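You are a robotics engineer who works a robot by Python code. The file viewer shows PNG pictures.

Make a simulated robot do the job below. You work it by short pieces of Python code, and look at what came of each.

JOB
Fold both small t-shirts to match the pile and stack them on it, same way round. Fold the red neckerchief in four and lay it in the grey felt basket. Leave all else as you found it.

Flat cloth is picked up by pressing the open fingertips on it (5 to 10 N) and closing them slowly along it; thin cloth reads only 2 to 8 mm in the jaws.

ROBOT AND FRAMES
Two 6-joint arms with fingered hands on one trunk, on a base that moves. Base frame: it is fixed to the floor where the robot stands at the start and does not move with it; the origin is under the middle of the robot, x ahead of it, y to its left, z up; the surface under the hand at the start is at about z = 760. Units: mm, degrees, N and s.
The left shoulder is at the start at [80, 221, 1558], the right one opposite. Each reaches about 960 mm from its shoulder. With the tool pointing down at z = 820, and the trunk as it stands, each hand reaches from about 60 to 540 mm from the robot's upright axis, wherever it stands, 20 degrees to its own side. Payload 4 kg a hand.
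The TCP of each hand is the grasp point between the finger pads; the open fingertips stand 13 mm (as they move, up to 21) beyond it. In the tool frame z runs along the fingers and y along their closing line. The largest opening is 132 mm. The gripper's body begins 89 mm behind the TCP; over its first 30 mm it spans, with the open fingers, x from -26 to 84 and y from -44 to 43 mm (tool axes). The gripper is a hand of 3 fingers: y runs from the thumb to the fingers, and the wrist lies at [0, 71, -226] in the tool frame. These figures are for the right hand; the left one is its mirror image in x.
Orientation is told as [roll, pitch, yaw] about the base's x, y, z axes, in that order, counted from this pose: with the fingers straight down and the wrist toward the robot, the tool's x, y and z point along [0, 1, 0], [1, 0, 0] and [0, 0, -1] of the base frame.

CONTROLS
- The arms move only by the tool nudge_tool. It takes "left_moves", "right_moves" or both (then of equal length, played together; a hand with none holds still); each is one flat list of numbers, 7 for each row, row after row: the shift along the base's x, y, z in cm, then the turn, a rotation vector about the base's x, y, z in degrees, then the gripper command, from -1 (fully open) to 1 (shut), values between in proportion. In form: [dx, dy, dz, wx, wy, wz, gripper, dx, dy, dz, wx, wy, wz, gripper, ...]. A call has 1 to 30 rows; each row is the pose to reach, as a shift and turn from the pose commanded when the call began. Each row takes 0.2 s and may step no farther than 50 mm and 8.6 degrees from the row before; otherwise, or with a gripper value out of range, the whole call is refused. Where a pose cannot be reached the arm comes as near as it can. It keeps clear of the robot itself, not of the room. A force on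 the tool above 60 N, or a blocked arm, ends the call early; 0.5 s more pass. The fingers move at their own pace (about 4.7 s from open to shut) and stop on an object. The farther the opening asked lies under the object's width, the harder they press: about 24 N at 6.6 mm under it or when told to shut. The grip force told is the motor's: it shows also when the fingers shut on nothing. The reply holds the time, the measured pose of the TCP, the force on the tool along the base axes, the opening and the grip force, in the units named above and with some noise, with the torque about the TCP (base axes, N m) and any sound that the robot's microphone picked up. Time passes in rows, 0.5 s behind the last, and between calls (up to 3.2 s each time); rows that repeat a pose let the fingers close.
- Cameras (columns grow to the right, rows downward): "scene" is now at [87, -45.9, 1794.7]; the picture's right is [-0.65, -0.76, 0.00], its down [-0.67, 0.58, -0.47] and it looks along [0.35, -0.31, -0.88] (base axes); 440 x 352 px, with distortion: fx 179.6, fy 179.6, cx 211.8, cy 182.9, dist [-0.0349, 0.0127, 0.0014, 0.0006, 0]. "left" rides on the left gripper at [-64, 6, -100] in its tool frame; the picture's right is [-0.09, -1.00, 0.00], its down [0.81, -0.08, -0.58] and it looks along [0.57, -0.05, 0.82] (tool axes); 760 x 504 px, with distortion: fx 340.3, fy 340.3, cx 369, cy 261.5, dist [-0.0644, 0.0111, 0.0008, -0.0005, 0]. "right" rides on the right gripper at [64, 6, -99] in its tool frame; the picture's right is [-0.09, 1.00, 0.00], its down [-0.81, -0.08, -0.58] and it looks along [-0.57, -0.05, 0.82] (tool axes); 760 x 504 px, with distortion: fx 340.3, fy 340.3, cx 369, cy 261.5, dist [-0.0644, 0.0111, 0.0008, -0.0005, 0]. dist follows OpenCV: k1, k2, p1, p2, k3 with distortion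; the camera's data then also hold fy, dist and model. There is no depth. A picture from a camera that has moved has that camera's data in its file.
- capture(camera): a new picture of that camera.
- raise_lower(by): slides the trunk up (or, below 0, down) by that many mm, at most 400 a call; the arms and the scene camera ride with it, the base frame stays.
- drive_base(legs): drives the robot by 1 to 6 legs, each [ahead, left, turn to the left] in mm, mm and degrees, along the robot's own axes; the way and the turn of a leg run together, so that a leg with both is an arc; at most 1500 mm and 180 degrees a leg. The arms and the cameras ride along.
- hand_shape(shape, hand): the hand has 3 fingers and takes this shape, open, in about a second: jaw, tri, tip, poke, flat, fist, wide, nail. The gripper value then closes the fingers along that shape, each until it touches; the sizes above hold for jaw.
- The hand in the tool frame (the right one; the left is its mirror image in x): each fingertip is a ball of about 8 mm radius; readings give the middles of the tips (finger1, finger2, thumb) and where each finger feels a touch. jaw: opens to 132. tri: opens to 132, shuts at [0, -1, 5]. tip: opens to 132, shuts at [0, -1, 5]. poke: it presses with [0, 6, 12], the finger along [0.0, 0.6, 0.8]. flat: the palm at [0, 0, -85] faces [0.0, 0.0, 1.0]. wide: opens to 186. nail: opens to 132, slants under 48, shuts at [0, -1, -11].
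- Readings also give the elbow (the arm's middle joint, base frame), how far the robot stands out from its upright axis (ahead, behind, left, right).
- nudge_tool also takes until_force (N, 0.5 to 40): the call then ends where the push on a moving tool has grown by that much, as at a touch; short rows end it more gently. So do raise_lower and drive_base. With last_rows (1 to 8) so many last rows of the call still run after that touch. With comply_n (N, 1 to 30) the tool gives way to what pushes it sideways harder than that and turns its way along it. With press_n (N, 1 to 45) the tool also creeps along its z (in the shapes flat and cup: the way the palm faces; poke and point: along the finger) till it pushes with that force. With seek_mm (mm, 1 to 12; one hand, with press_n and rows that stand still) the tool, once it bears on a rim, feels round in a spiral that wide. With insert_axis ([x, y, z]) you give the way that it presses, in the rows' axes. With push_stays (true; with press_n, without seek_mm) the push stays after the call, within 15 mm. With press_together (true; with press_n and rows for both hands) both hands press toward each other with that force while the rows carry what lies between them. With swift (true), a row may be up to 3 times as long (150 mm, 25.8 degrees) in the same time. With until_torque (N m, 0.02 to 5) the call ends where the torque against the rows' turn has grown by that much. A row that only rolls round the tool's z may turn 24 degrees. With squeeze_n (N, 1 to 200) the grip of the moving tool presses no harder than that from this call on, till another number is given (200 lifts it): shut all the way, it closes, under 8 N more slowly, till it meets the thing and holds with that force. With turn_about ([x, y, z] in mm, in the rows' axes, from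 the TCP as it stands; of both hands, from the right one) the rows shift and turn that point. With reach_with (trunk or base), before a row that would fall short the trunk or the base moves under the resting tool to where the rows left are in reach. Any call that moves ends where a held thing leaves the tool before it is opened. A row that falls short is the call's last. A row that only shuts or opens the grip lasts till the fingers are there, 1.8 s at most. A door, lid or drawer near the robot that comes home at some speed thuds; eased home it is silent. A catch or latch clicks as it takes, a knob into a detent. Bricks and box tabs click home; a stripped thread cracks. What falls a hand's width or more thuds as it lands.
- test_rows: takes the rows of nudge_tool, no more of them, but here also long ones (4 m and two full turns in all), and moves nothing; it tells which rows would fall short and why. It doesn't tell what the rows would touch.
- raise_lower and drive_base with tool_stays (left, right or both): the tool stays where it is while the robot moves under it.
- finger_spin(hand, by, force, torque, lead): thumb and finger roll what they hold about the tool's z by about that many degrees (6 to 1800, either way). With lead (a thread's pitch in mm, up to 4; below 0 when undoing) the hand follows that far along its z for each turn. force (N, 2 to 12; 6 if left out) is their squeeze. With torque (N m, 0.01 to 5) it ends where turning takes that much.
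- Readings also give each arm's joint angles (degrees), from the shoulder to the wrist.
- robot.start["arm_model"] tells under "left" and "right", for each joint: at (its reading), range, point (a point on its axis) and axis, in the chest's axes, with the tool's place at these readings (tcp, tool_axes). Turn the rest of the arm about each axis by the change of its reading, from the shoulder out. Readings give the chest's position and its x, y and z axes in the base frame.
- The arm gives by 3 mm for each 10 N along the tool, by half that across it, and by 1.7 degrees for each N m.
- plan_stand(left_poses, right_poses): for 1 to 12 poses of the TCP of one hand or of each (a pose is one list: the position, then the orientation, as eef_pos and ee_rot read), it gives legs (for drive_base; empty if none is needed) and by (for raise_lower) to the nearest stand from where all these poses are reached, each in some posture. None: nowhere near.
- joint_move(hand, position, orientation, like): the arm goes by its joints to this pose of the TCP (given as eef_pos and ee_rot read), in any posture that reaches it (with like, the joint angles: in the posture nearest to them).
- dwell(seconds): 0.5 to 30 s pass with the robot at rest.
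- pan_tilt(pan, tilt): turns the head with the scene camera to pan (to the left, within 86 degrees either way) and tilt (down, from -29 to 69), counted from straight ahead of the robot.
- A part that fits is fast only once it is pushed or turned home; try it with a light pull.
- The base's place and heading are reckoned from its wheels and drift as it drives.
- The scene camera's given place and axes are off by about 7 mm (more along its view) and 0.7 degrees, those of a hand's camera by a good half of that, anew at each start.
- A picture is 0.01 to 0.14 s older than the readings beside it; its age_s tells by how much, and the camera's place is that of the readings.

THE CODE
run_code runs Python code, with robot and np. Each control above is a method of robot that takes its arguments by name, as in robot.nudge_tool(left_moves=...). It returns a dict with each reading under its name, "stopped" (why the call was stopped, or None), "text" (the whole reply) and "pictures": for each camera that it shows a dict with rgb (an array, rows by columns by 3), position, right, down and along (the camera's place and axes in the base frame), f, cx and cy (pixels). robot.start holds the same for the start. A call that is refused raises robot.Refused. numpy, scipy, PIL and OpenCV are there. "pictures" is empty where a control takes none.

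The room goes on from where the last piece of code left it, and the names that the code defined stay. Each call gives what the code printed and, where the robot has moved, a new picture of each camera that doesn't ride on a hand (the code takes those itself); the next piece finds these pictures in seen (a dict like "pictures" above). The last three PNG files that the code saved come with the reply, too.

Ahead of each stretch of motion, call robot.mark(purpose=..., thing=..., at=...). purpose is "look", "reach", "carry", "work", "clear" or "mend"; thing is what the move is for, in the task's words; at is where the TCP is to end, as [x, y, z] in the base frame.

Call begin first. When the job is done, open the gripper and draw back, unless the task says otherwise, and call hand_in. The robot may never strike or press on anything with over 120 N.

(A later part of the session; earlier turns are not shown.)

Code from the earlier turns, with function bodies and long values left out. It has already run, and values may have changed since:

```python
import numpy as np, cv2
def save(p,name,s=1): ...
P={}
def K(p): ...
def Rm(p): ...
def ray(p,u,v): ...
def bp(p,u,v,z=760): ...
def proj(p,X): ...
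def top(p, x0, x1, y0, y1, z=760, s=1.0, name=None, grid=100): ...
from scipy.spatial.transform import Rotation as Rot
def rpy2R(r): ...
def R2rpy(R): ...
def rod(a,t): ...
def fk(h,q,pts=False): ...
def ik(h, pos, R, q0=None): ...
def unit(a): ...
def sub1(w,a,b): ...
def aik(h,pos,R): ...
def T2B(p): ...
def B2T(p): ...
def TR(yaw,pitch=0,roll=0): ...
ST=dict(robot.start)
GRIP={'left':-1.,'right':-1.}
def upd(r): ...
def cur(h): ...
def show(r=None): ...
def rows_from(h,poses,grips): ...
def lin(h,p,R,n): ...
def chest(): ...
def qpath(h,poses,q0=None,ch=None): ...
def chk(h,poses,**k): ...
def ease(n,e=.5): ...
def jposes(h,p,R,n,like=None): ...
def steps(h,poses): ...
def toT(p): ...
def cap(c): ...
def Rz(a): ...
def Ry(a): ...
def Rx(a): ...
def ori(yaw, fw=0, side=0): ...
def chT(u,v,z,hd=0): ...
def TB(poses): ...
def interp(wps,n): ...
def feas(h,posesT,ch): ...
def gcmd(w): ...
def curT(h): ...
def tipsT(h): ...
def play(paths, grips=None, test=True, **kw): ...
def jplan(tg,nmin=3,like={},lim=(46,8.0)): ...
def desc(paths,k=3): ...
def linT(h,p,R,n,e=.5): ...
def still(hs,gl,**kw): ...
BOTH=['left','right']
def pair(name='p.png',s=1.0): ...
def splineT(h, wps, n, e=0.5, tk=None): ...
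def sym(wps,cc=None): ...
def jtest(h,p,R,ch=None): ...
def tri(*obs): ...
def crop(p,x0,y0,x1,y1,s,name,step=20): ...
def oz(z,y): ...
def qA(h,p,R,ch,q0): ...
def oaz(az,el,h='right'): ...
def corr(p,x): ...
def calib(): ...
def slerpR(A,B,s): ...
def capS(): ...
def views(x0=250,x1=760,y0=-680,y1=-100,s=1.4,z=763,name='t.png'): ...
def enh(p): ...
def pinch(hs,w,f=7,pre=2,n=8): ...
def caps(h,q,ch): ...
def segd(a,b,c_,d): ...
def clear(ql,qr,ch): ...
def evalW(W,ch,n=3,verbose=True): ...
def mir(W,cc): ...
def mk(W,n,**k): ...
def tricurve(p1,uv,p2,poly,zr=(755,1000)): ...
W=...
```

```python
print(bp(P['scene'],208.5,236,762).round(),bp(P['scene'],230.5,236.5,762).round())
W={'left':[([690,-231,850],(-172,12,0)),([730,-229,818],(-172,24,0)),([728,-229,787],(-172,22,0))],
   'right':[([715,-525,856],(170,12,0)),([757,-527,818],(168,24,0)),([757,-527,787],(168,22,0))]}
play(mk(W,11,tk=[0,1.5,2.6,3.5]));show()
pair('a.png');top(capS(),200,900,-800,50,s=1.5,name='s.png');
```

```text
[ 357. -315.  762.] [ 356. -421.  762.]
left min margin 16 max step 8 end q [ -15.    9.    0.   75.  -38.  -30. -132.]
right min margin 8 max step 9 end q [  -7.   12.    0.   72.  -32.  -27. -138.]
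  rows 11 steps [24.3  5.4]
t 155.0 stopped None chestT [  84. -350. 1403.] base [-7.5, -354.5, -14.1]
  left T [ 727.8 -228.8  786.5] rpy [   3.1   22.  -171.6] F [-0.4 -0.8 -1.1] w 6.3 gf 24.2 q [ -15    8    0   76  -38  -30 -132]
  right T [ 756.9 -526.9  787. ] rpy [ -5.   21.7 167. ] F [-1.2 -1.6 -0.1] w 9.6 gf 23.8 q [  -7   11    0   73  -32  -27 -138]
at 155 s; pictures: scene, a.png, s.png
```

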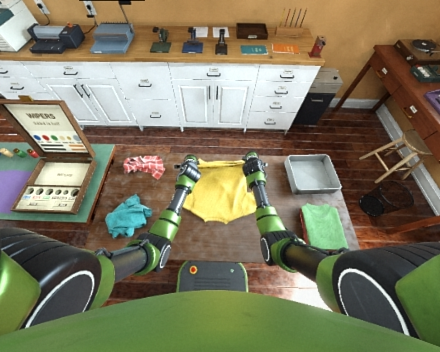

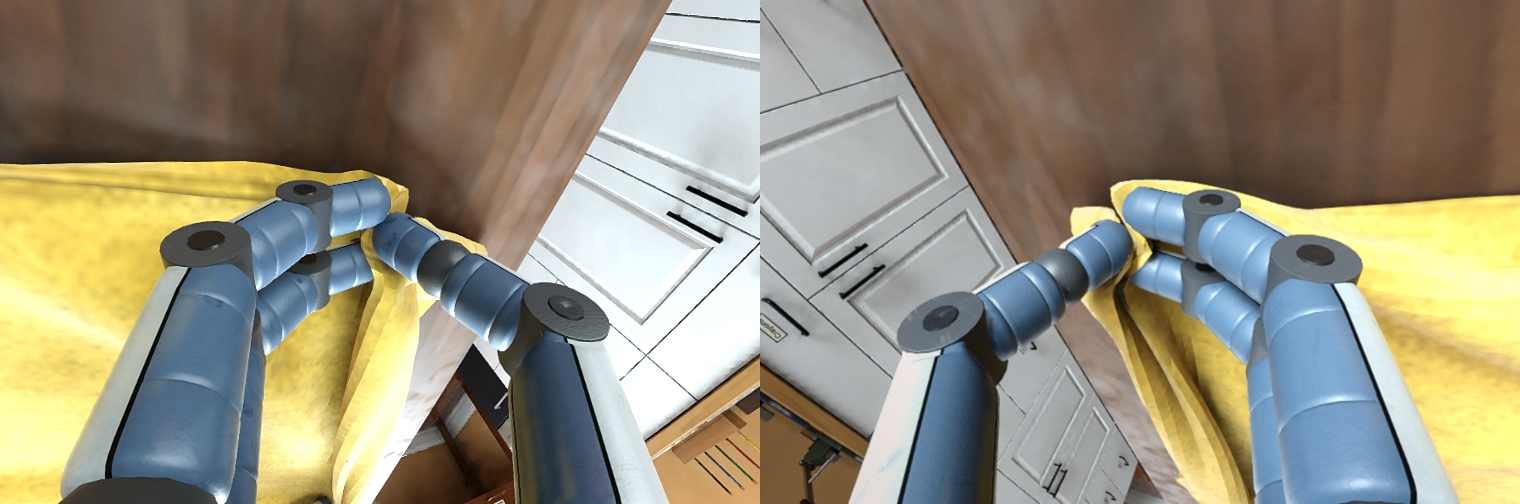

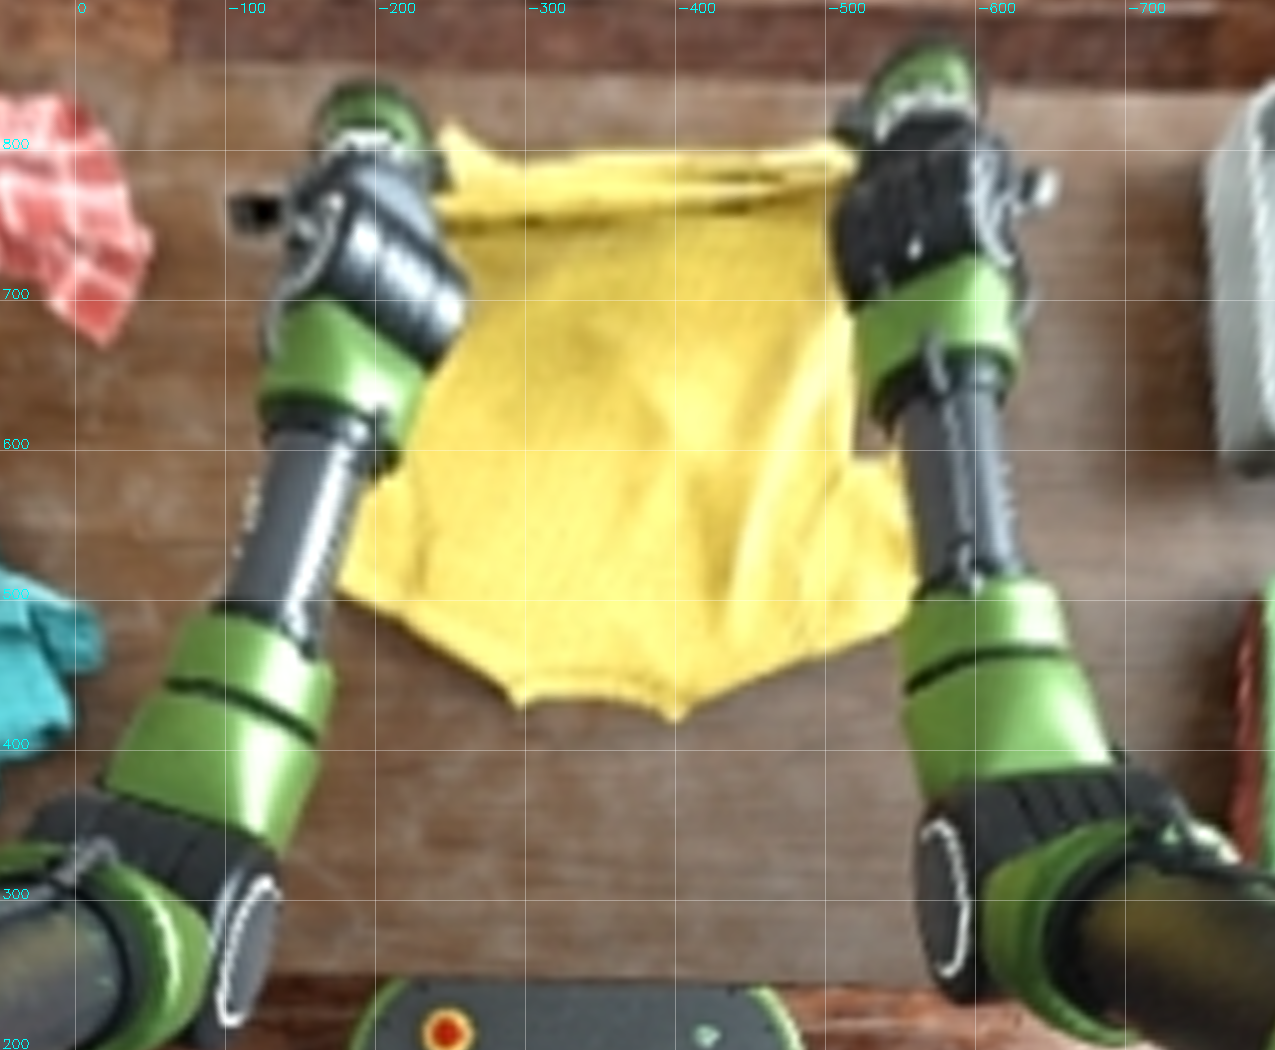

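```python
robot.mark(purpose='clear',thing='yellow t-shirt, hem',at=T2B([600,-560,880]).tolist())
W={'left':[([728,-232,785],(-172,10,0)),([732,-230,786],(-172,3,0)),([735,-215,830],(-170,0,0)),([650,-170,890],(-165,0,0))],
   'right':[([750,-524,785],(168,12,0)),([750,-526,786],(168,8,0)),([745,-540,830],(168,5,0)),([650,-560,890],(165,0,0))]}
play(mk(W,16,tk=[0,3,7,10,16],e=.2),{h:gcmd(60) for h in BOTH});show()
pair('a.png');views(380,870,-650,-80);top(capS(),200,900,-800,50,s=1.5,name='s.png');
```

```text
left min margin 15 max step 6 end q [  -8.    8.    0.  101.  -15.  -72. -157.]
right min margin 11 max step 5 end q [  -3.    8.    0.  102.  -13.  -72. -161.]
  rows 16 steps [21.9  4.1]
t 158.8 stopped None chestT [  84. -350. 1403.] base [-7.5, -354.5, -14.1]
  left T [ 650.3 -170.2  889.9] rpy [-1.000e-01 -2.000e-01 -1.649e+02] F [-0.2 -0.1  0.7] w 60.1 gf 0.0 q [  -8    8    0  102  -15  -73 -157]
  right T [ 650.7 -560.4  889.6] rpy [-1.00e-01 -2.00e-01  1.65e+02] F [ 0.6  0.1 -0.3] w 59.7 gf 0.0 q [  -3    7    0  102  -12  -72 -162]
at 159 s; pictures: scene, a.png, t.png, s.png
```

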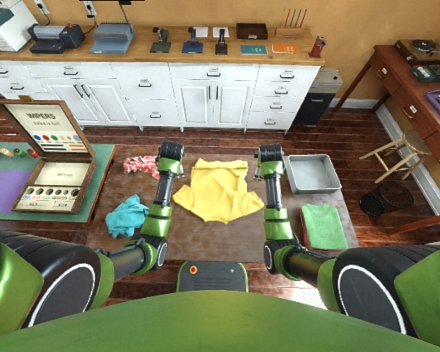

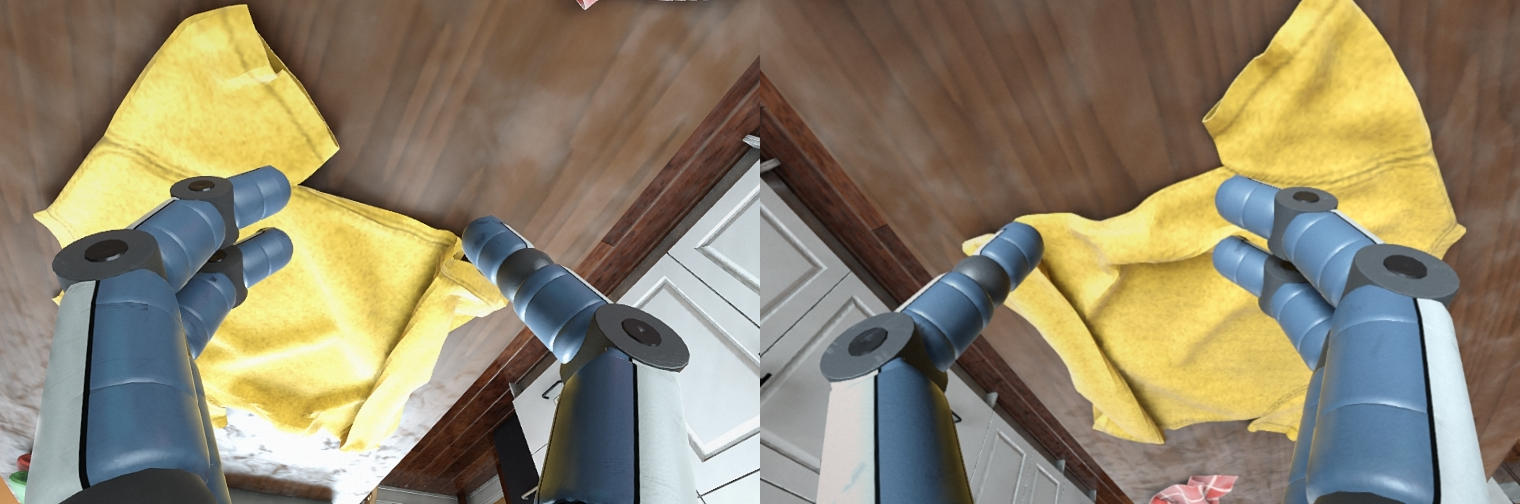

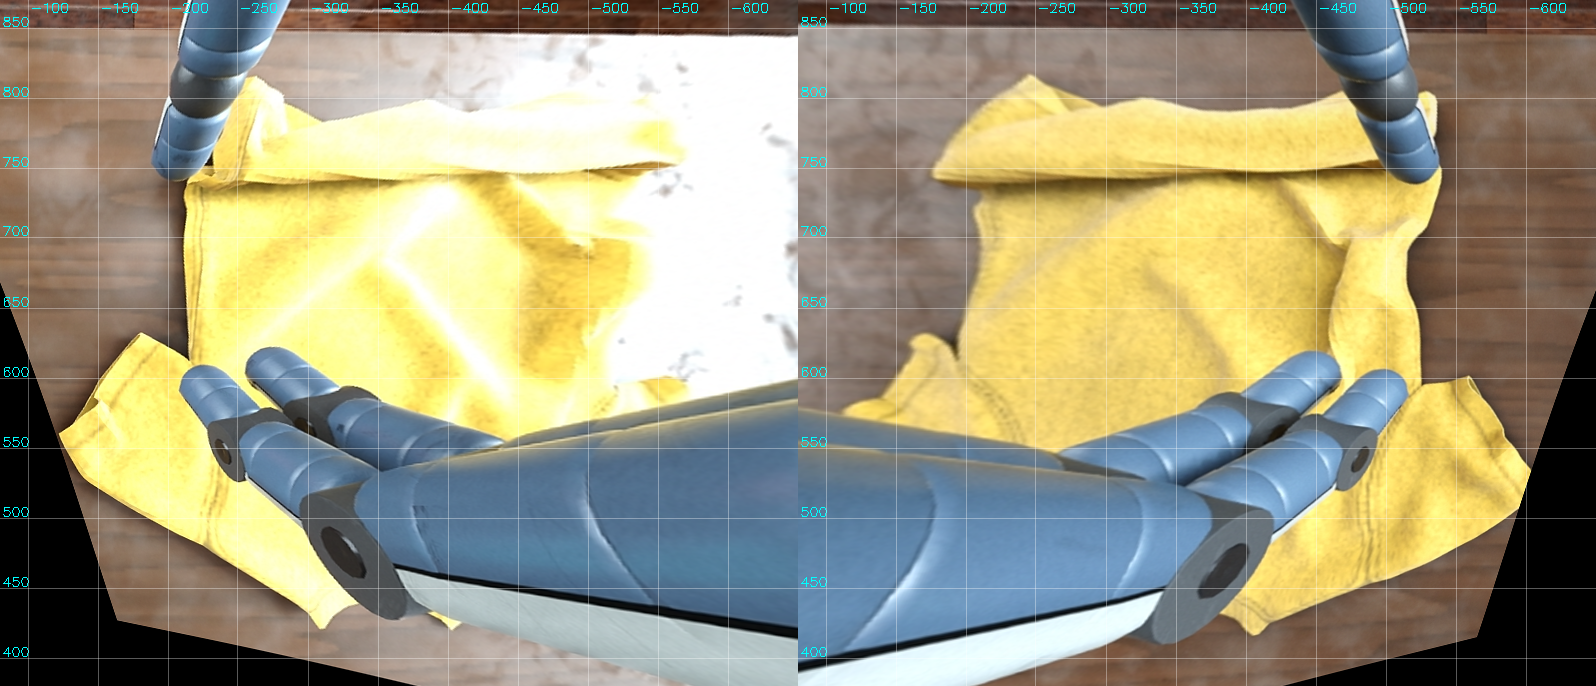

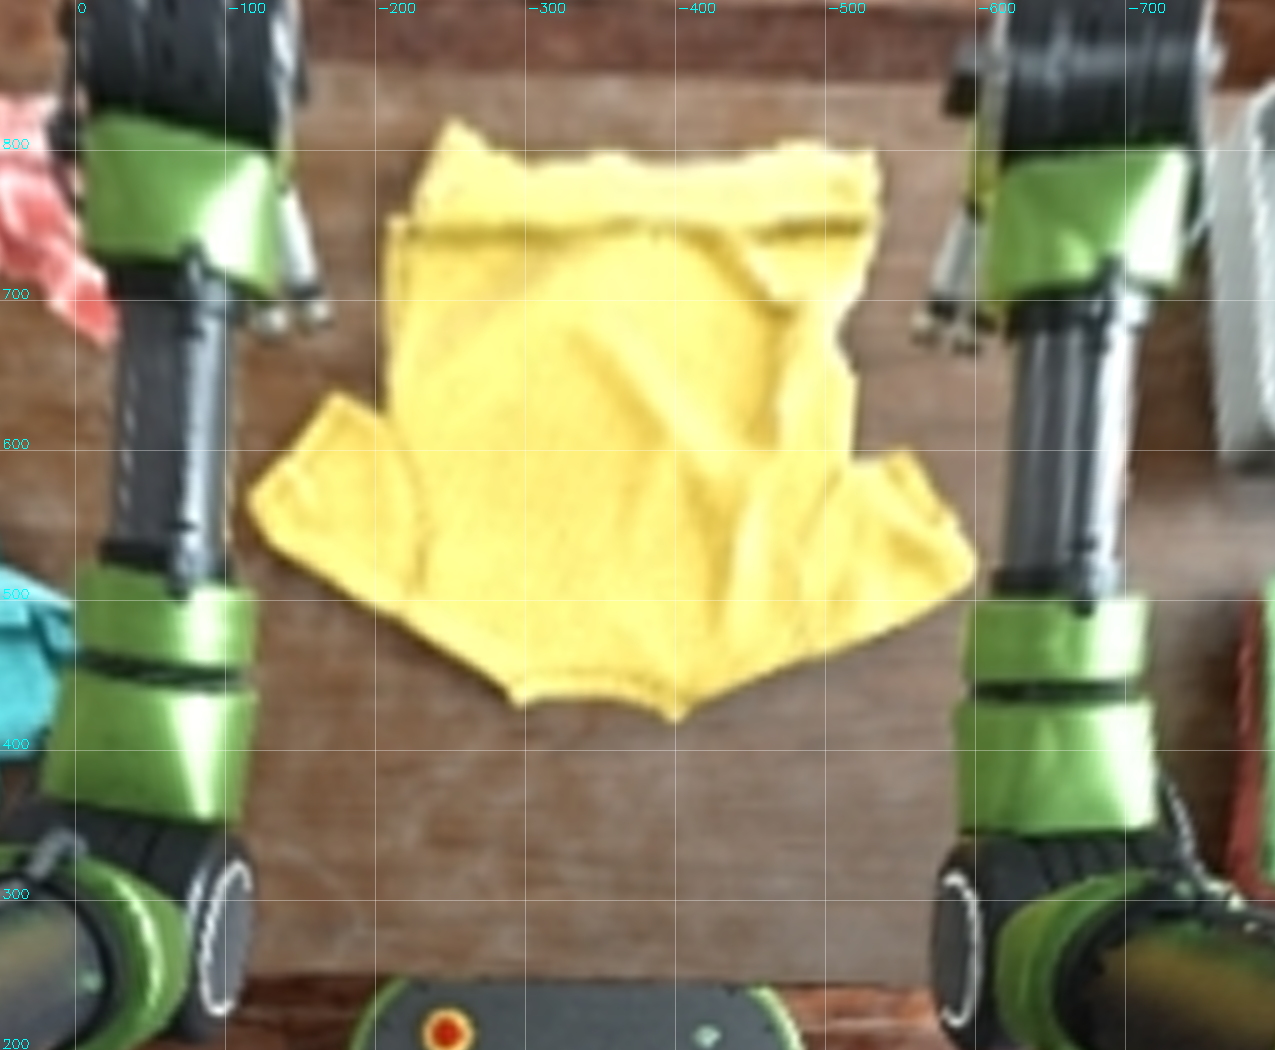

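```python
def tilt(R,a):  # a>0: thumb lower
    x=R[:,0]; Rn=Rot.from_rotvec(x*np.radians(a)).as_matrix()@R
    return Rn if Rn[2,1]*a>0 else Rot.from_rotvec(-x*np.radians(a)).as_matrix()@R
robot.mark(purpose='mend',thing='yellow t-shirt, both shoulders',at=T2B([479,-496,777]).tolist())
RL=tilt(ori(-125),1.5);RR=tilt(ori(122),1.5)
W={'left':[([512,-215,830],ori(-130)),([507,-219,800],RL),([507,-219,781],RL)],'right':[([485,-500,830],ori(128)),([479,-496,800],RR),([479,-496,781],RR)]}
print(evalW({'left':[([507,-219,775],RL),([503,-230,775],RL)],'right':[([479,-496,775],RR),([475,-486,775],RR)]},chT(80,-351,1403)))
play(mk(W,9,tk=[0,6,8,9.5]),{h:gcmd(46) for h in BOTH});show()
pair('a.png')
```

```text
({'left': 28, 'right': 27}, 11)
left min margin 22 max step 10 end q [ -25.   -6.    0.   99.  -38.  -86. -100.]
right min margin 19 max step 12 end q [-24. -11.   0. 104. -38. -88. -98.]
  rows 9 steps [42.9  7.8]
t 161.3 stopped None chestT [  82. -350. 1403.] base [-7.5, -354.5, -14.1]
  left T [ 506.8 -218.7  781.9] rpy [   0.    -1.4 -125.3] F [-0.1 -0.   0.5] w 46.2 gf 0.1 q [ -25   -6    0  100  -38  -86 -100]
  right T [ 478.7 -495.9  781.2] rpy [  0.3  -1.4 122.2] F [0.1 0.  0.2] w 46.5 gf 0.1 q [-24 -11   0 104 -38 -88 -98]
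at 161 s; pictures: scene, a.png
```

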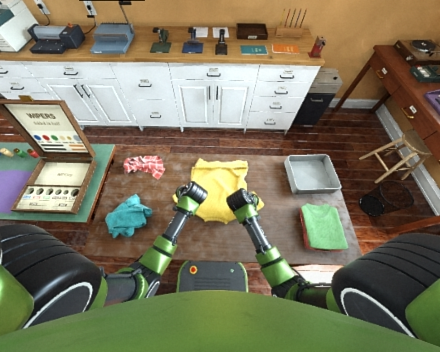

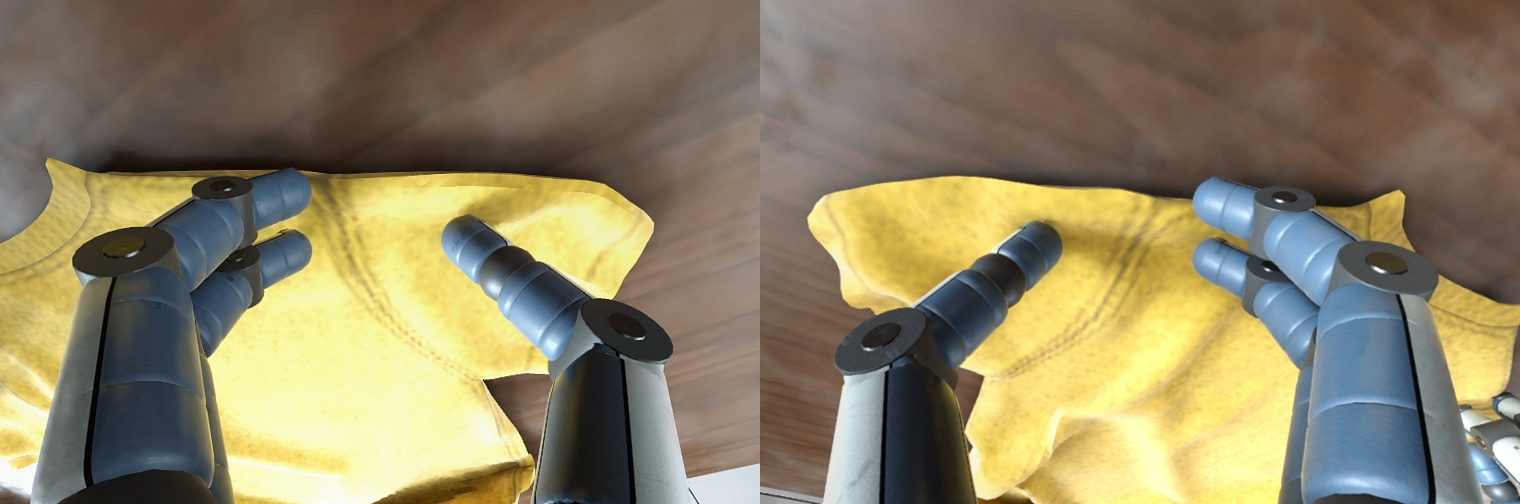

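```python
def pinch2(sh0,sh1,w,f=8,pre=3,n=8):
    # sh0: shift (table axes) made while coming down; sh1: further shift while closing
    args={}
    for h in sh0:
        rows=[]
        for i in range(pre): rows+=list(T2B(sh0[h])/10)+[0,0,0,gcmd(w)]
        for s in list(np.arange(1,n+1)/n)+[1]: rows+=list(T2B(np.array(sh0[h])+np.array(sh1.get(h,[0,0,0]))*s)/10)+[0,0,0,gcmd(w*(1-s))]
        args[h+'_moves']=[float(x) for x in rows]; GRIP[h]=1.
    r=upd(robot.nudge_tool(**args,press_n=f)); show(r)
    for h in sh0: print(h,ST[h+'_fingertips'])
pinch2({'left':[1,0,-2],'right':[4,1,-2]},{'left':[-3,-7,0],'right':[-3,7,0]},46)
pair('a.png')
```

```text
t 165.1 stopped None chestT [  81. -350. 1403.] base [-7.5, -354.5, -14.1]
  left T [ 505.1 -226.1  772.3] rpy [ 1.000e-01 -1.400e+00 -1.253e+02] F [0.3 1.3 6.7] w 12.2 gf 24.4 q [-26  -6   0  98 -38 -86 -98]
  right T [ 479.3 -487.6  772.2] rpy [ 1.000e-01 -1.300e+00  1.223e+02] F [-0.1 -1.2  9.1] w 11.6 gf 23.9 q [-26 -10   0 102 -38 -88 -96]
left [[-11.8, 8.8, 3.5], [12.7, 7.5, 2.2], [0.2, -7.3, 0.5]]
right [[11.9, 7.0, 2.3], [-11.7, 6.6, 1.3], [0.0, -5.6, -1.2]]
at 165 s; pictures: scene, a.png
```

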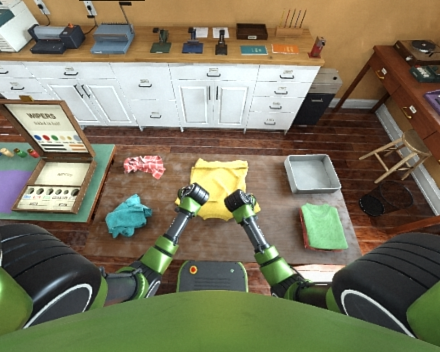

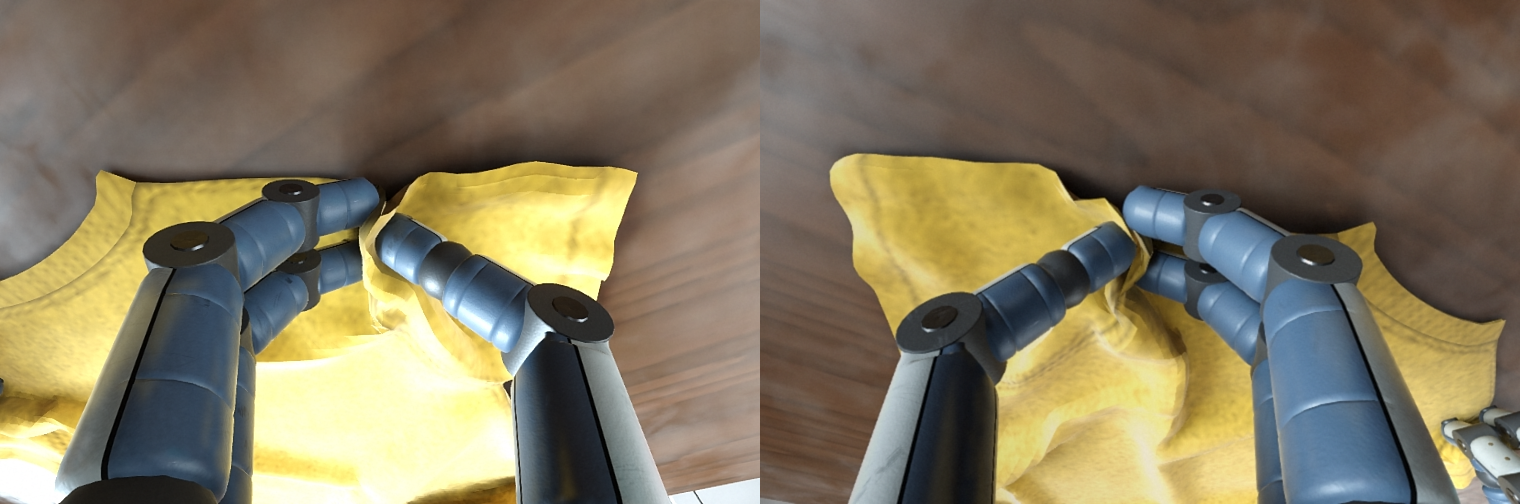

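```python
c=-357
for yaw,fw,sd in [(120,35,15),(115,35,25),(125,30,10)]:
    W=sym([([495,127,800],(122,0,0)),([530,125,920],(yaw,10,sd*.5)),([650,124,1090],(yaw,25,sd)),([790,124,1215],(yaw,fw,sd)),([560,124,960],(yaw,20,sd)),([330,124,790],(yaw,0,sd))])
    print(yaw,fw,sd,evalW(W,chT(80,-351,1403)))
W=sym([([495,127,810],(123,2,2)),([530,125,920],(122,12,8)),([650,124,1090],(120,27,15)),([790,124,1215],(120,36,15))])
play(mk(W,20));show()
pair('a.png');crop(capS(),160,60,280,190,8,'s.png',10);
```

```text
120 35 15 ({'left': 12, 'right': 13}, -6)
115 35 25 ({'left': 8, 'right': 9}, -6)
125 30 10 ({'left': 15, 'right': 16}, -6)
left min margin 14 max step 4 end q [ -15.   38.    0.  107.  -37.  -97. -107.]
right min margin 14 max step 4 end q [ -12.   37.    0.  108.  -35.  -97. -108.]
  rows 20 steps [34.9  3.1]
t 169.9 stopped None chestT [  85. -350. 1403.] base [-7.5, -354.5, -14.1]
  left T [ 789.5 -233.4 1212.5] rpy [  38.8    3.4 -113.8] F [-1.8 -0.7 -2.6] w 10.6 gf 23.8 q [ -15   37    0  109  -37  -97 -107]
  right T [ 790.4 -481.  1211.6] rpy [-38.7   3.1 113.7] F [-1.  -2.2 -1. ] w 10.2 gf 24.0 q [ -13   36    0  110  -35  -97 -108]
at 171 s; pictures: scene, a.png, s.png
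```

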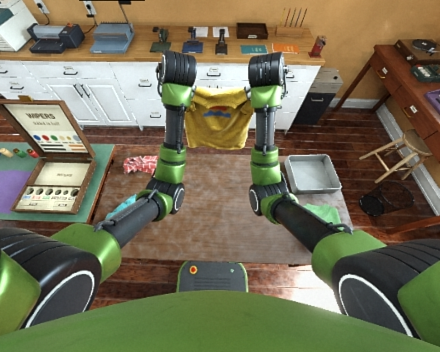

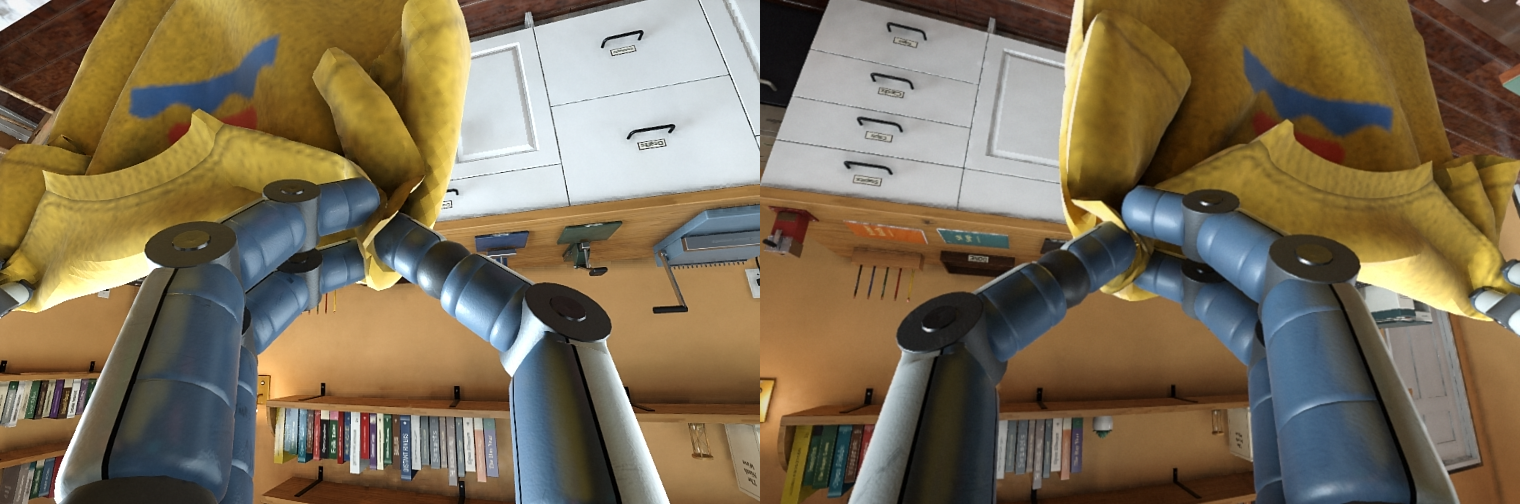

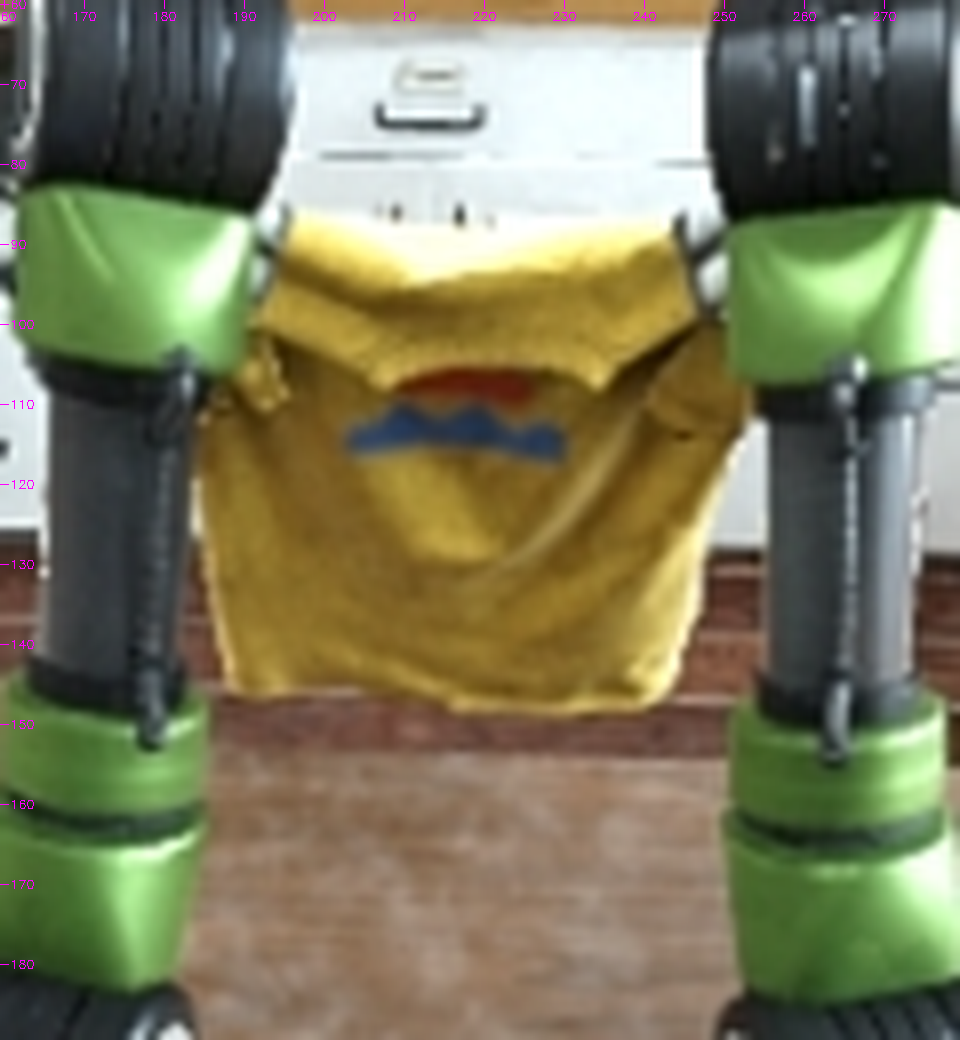

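```python
def bpu(p,u,v,x):
    d=ray(p,u,v);o=np.array(p['position']);return (o+d*(x-o[0])/d[0]).round()
pc=capS()
for uv in [(188.5,146),(216,148),(241,148),(245,141),(184,118),(208,108),(235,108),(203,114),(230,115)]: print(uv,bpu(pc,*uv,775),bpu(pc,*uv,800))
print('collar',tri((P['left'],198,112),(P['right'],1427-760,160)),tri((P['left'],43,171),(P['right'],1288-760,120)))
print('wave',tri((P['left'],277,37),(P['right'],1390-760,108)),tri((P['left'],132,88),(P['right'],1246-760,48)))
crop(enh(pc),170,80,265,160,12,'s.png',10);
```

```text
(188.5, 146) [ 775. -209.  923.] [ 800. -204.  892.]
(216, 148) [ 775. -350.  907.] [ 800. -350.  876.]
(241, 148) [ 775. -479.  908.] [ 800. -485.  877.]
(245, 141) [ 775. -491.  962.] [ 800. -498.  933.]
(184, 118) [ 775. -213. 1106.] [ 800. -207. 1084.]
(208, 108) [ 775. -315. 1157.] [ 800. -314. 1136.]
(235, 108) [ 775. -422. 1157.] [ 800. -426. 1136.]
(203, 114) [ 775. -294. 1127.] [ 800. -292. 1105.]
(230, 115) [ 775. -405. 1122.] [ 800. -408. 1100.]
collar (array([ 776.1, -310.3, 1144.1]), [1.1, 1.1]) (array([ 771.5, -417.7, 1152.7]), [1.2, 1.2])
wave (array([ 797.2, -288.5, 1085.4]), [1.4, 1.4]) (array([ 799.8, -406.2, 1077.1]), [2.0, 2.0])
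at 172 s; pictures: s.png
```

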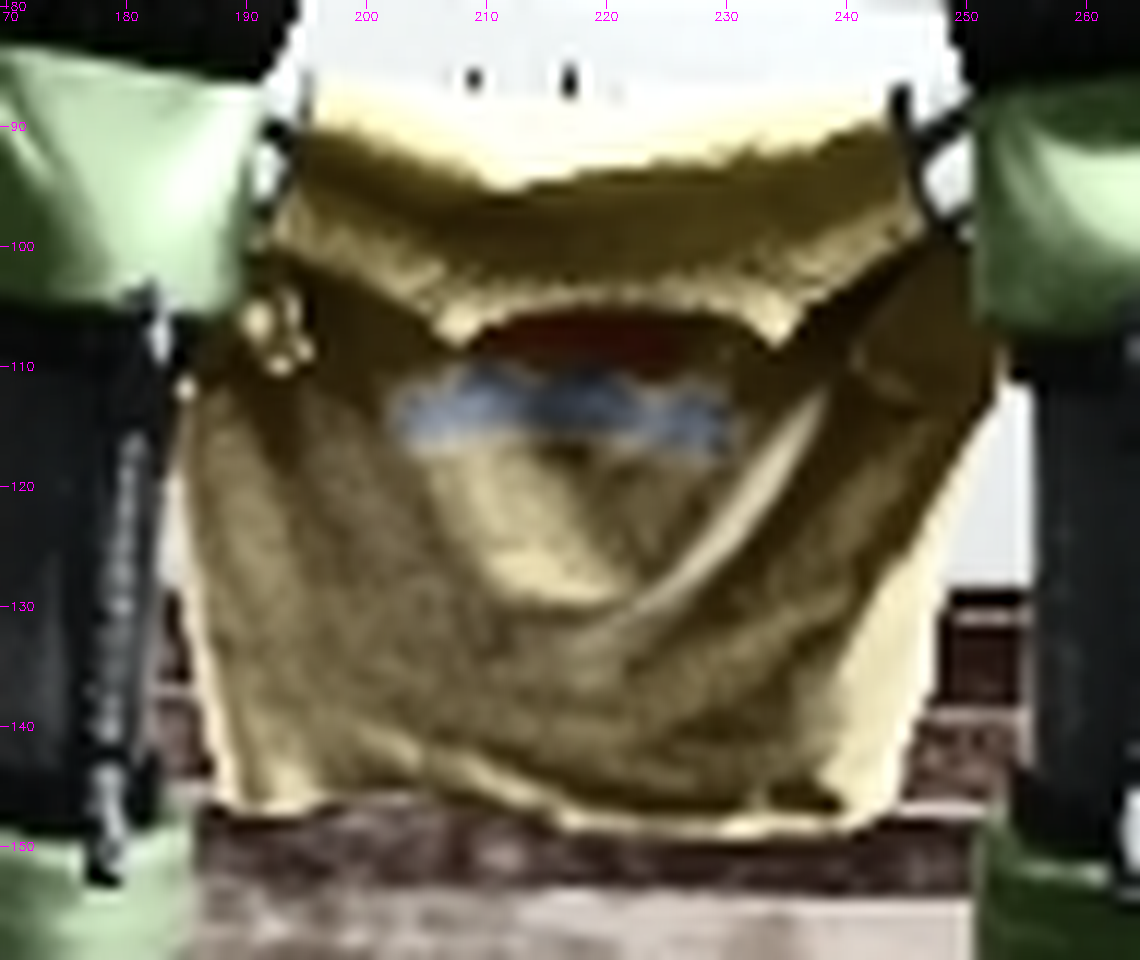

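```python
for fw in [5,15,25]: print(fw,jtest('right',[770,c-119,1140],ori(176,fw,0)),jtest('left',[770,c+119,1140],ori(-176,fw,0)))
W=sym([([785,121,1175],(150,28,5)),([775,119,1140],(174,18,-5))])
play(mk(W,10));show()
pair('a.png');crop(capS(),160,60,280,190,8,'s.png',10);
```

```text
5 [([-10, 39, 0, 98, -10, -93, -170], 2), ([-10, 39, 0, 98, 170, 93, 10], -6)] [([-13, 40, 0, 96, -11, -92, -168], 4), ([-13, 40, 0, 96, 169, 92, 12], -5)]
15 [([-11, 33, 0, 105, -12, -84, -169], 3), ([-11, 33, 0, 105, 168, 84, 11], -4)] [([-14, 34, 0, 104, -14, -84, -168], 4), ([-14, 34, 0, 104, 166, 84, 12], -2)]
25 [([-12, 27, 0, 111, -14, -74, -168], 4), ([-12, 27, 0, 111, 166, 74, 12], -2)] [([-15, 28, 0, 110, -16, -74, -166], 6), ([-15, 28, 0, 110, 164, 74, 14], 0)]
left min margin 4 max step 7 end q [ -16.   33.    0.  104.  -20.  -81. -168.]
right min margin 3 max step 7 end q [ -14.   32.    0.  105.  -18.  -81. -169.]
  rows 11 steps [8.4 7.6]
t 174.7 stopped None chestT [  85. -350. 1403.] base [-7.5, -354.5, -14.1]
  left T [ 776.  -238.1 1139.9] rpy [  -3.1   18.4 -175.1] F [-0.5 -1.2 -0.6] w 9.6 gf 24.1 q [ -16   33    0  105  -20  -81 -168]
  right T [ 775.3 -475.9 1140.1] rpy [  3.6  18.6 175.5] F [-0.4 -1.2  0.1] w 9.9 gf 23.8 q [ -14   32    0  106  -19  -82 -169]
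at 176 s; pictures: scene, a.png, s.png
```

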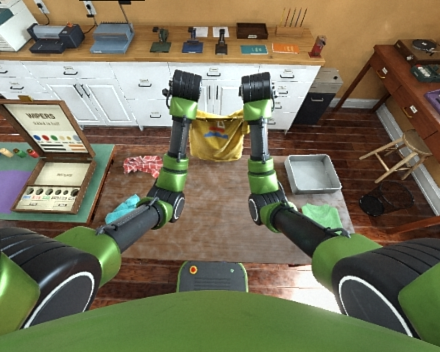

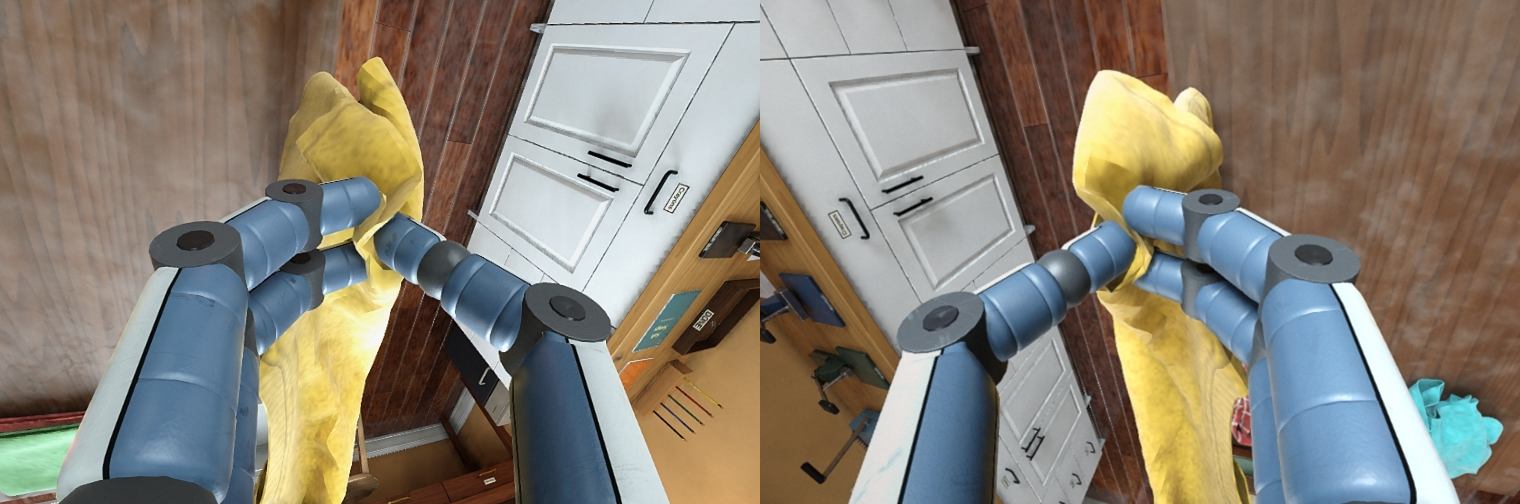

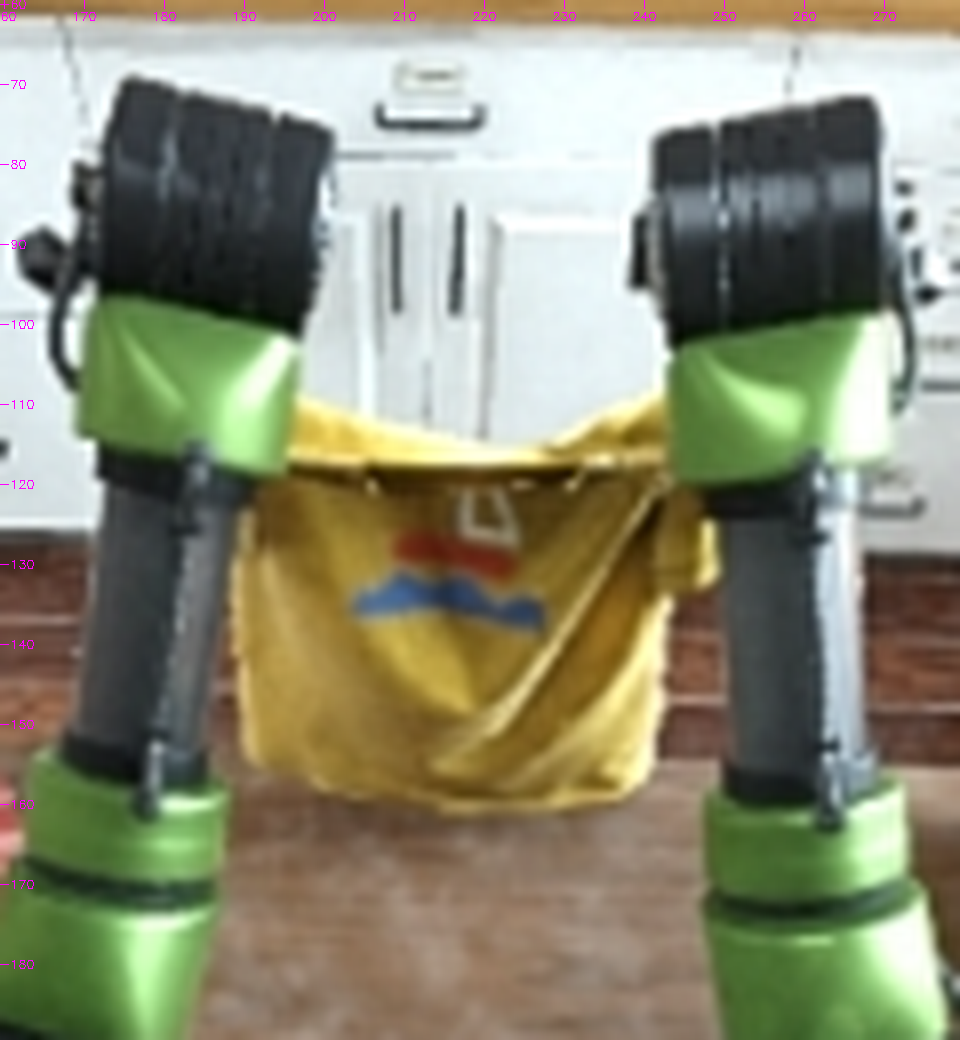

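```python
W=sym([([790,131,1140],(170,20,0))])
play(mk(W,4));show()
pair('a.png');crop(capS(),160,60,280,190,8,'s.png',10);
```

```text
left min margin 6 max step 2 end q [ -13.   33.    0.  103.  -18.  -78. -162.]
right min margin 4 max step 2 end q [ -11.   32.    0.  104.  -16.  -79. -163.]
  rows 4 steps [5.7 2.3]
t 177.1 stopped None chestT [  85. -350. 1403.] base [-7.5, -354.5, -14.1]
  left T [ 789.4 -226.3 1140. ] rpy [   3.4   19.5 -169.2] F [-0.7 -1.5 -1.5] w 9.6 gf 24.0 q [ -13   33    0  104  -18  -79 -162]
  right T [ 789.6 -488.4 1139.5] rpy [ -3.8  19.4 169. ] F [-0.7 -0.2 -0.8] w 9.9 gf 23.7 q [ -11   32    0  105  -16  -79 -163]
at 178 s; pictures: scene, a.png, s.png
```

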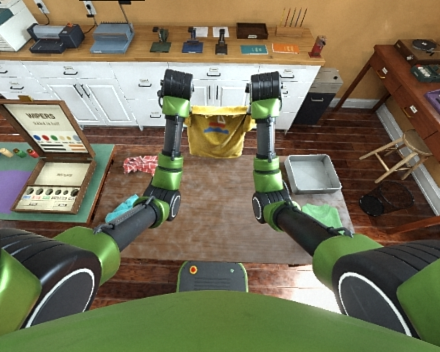

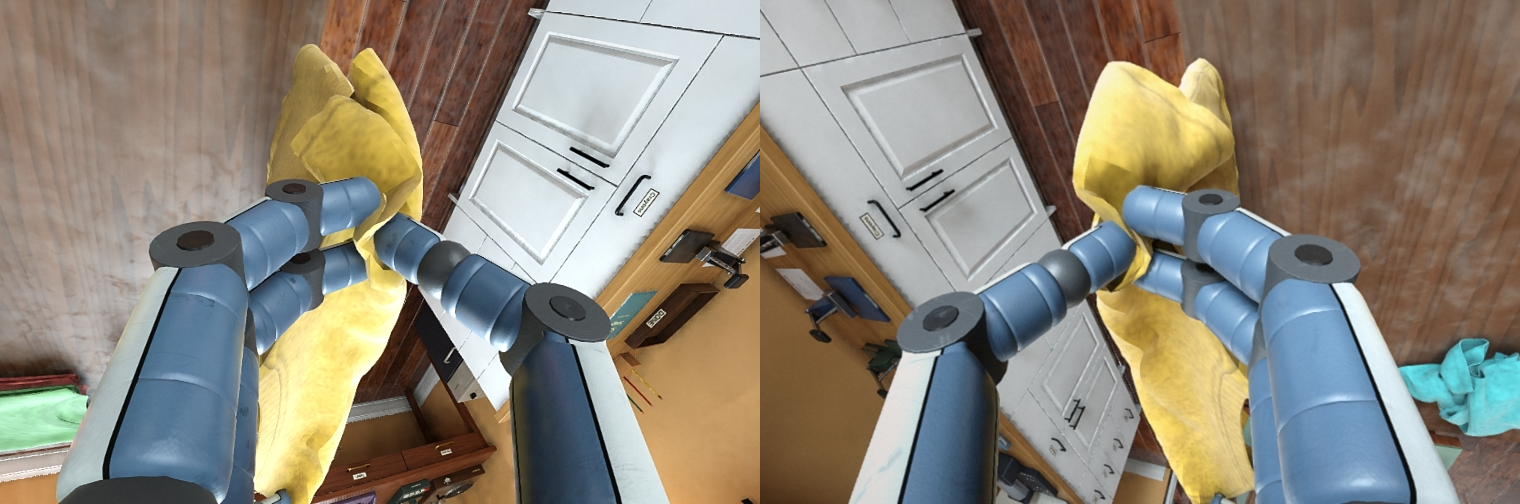

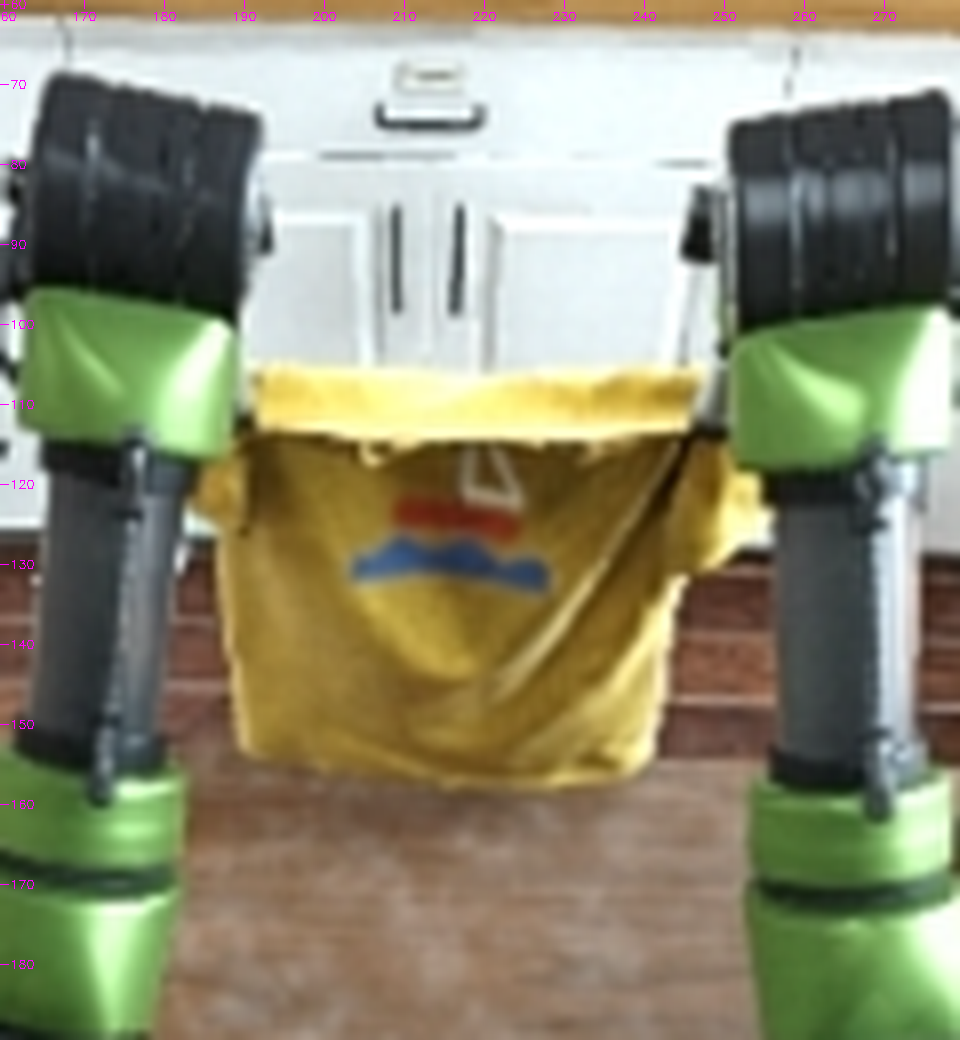

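```python
robot.mark(purpose='work',thing='yellow t-shirt: lay it face down',at=T2B([350,c-128,790]).tolist())
W=sym([([880,129,1125],(168,32,0)),([895,129,1020],(168,35,0)),([870,129,925],(168,33,0)),([740,129,895],(168,22,0)),([600,129,890],(168,14,0))])
print(evalW(W,chT(80,-351,1403)))
play(mk(W,26,tk=[0,1,2.2,3.4,5.4,7.4]));show()
pair('a.png');crop(capS(),160,100,280,230,8,'s.png',10);
```

```text
({'left': 19, 'right': 17}, 77)
left min margin 12 max step 6 end q [ -20.   -6.    0.  113.  -27.  -60. -144.]
right min margin 10 max step 6 end q [ -17.   -7.    0.  114.  -25.  -59. -146.]
  rows 26 steps [34.2  3. ]
t 183.9 stopped None chestT [  83. -350. 1403.] base [-7.5, -354.5, -14.1]
  left T [ 599.6 -227.9  889.5] rpy [   3.    13.7 -167.7] F [-0.1 -0.9 -0.7] w 9.6 gf 23.6 q [ -20   -6    0  113  -27  -60 -144]
  right T [ 600.1 -485.6  890.1] rpy [ -3.   13.6 167.8] F [-0.3 -1.  -1.2] w 9.9 gf 23.4 q [ -17   -7    0  114  -25  -59 -146]
at 185 s; pictures: scene, a.png, s.png
```

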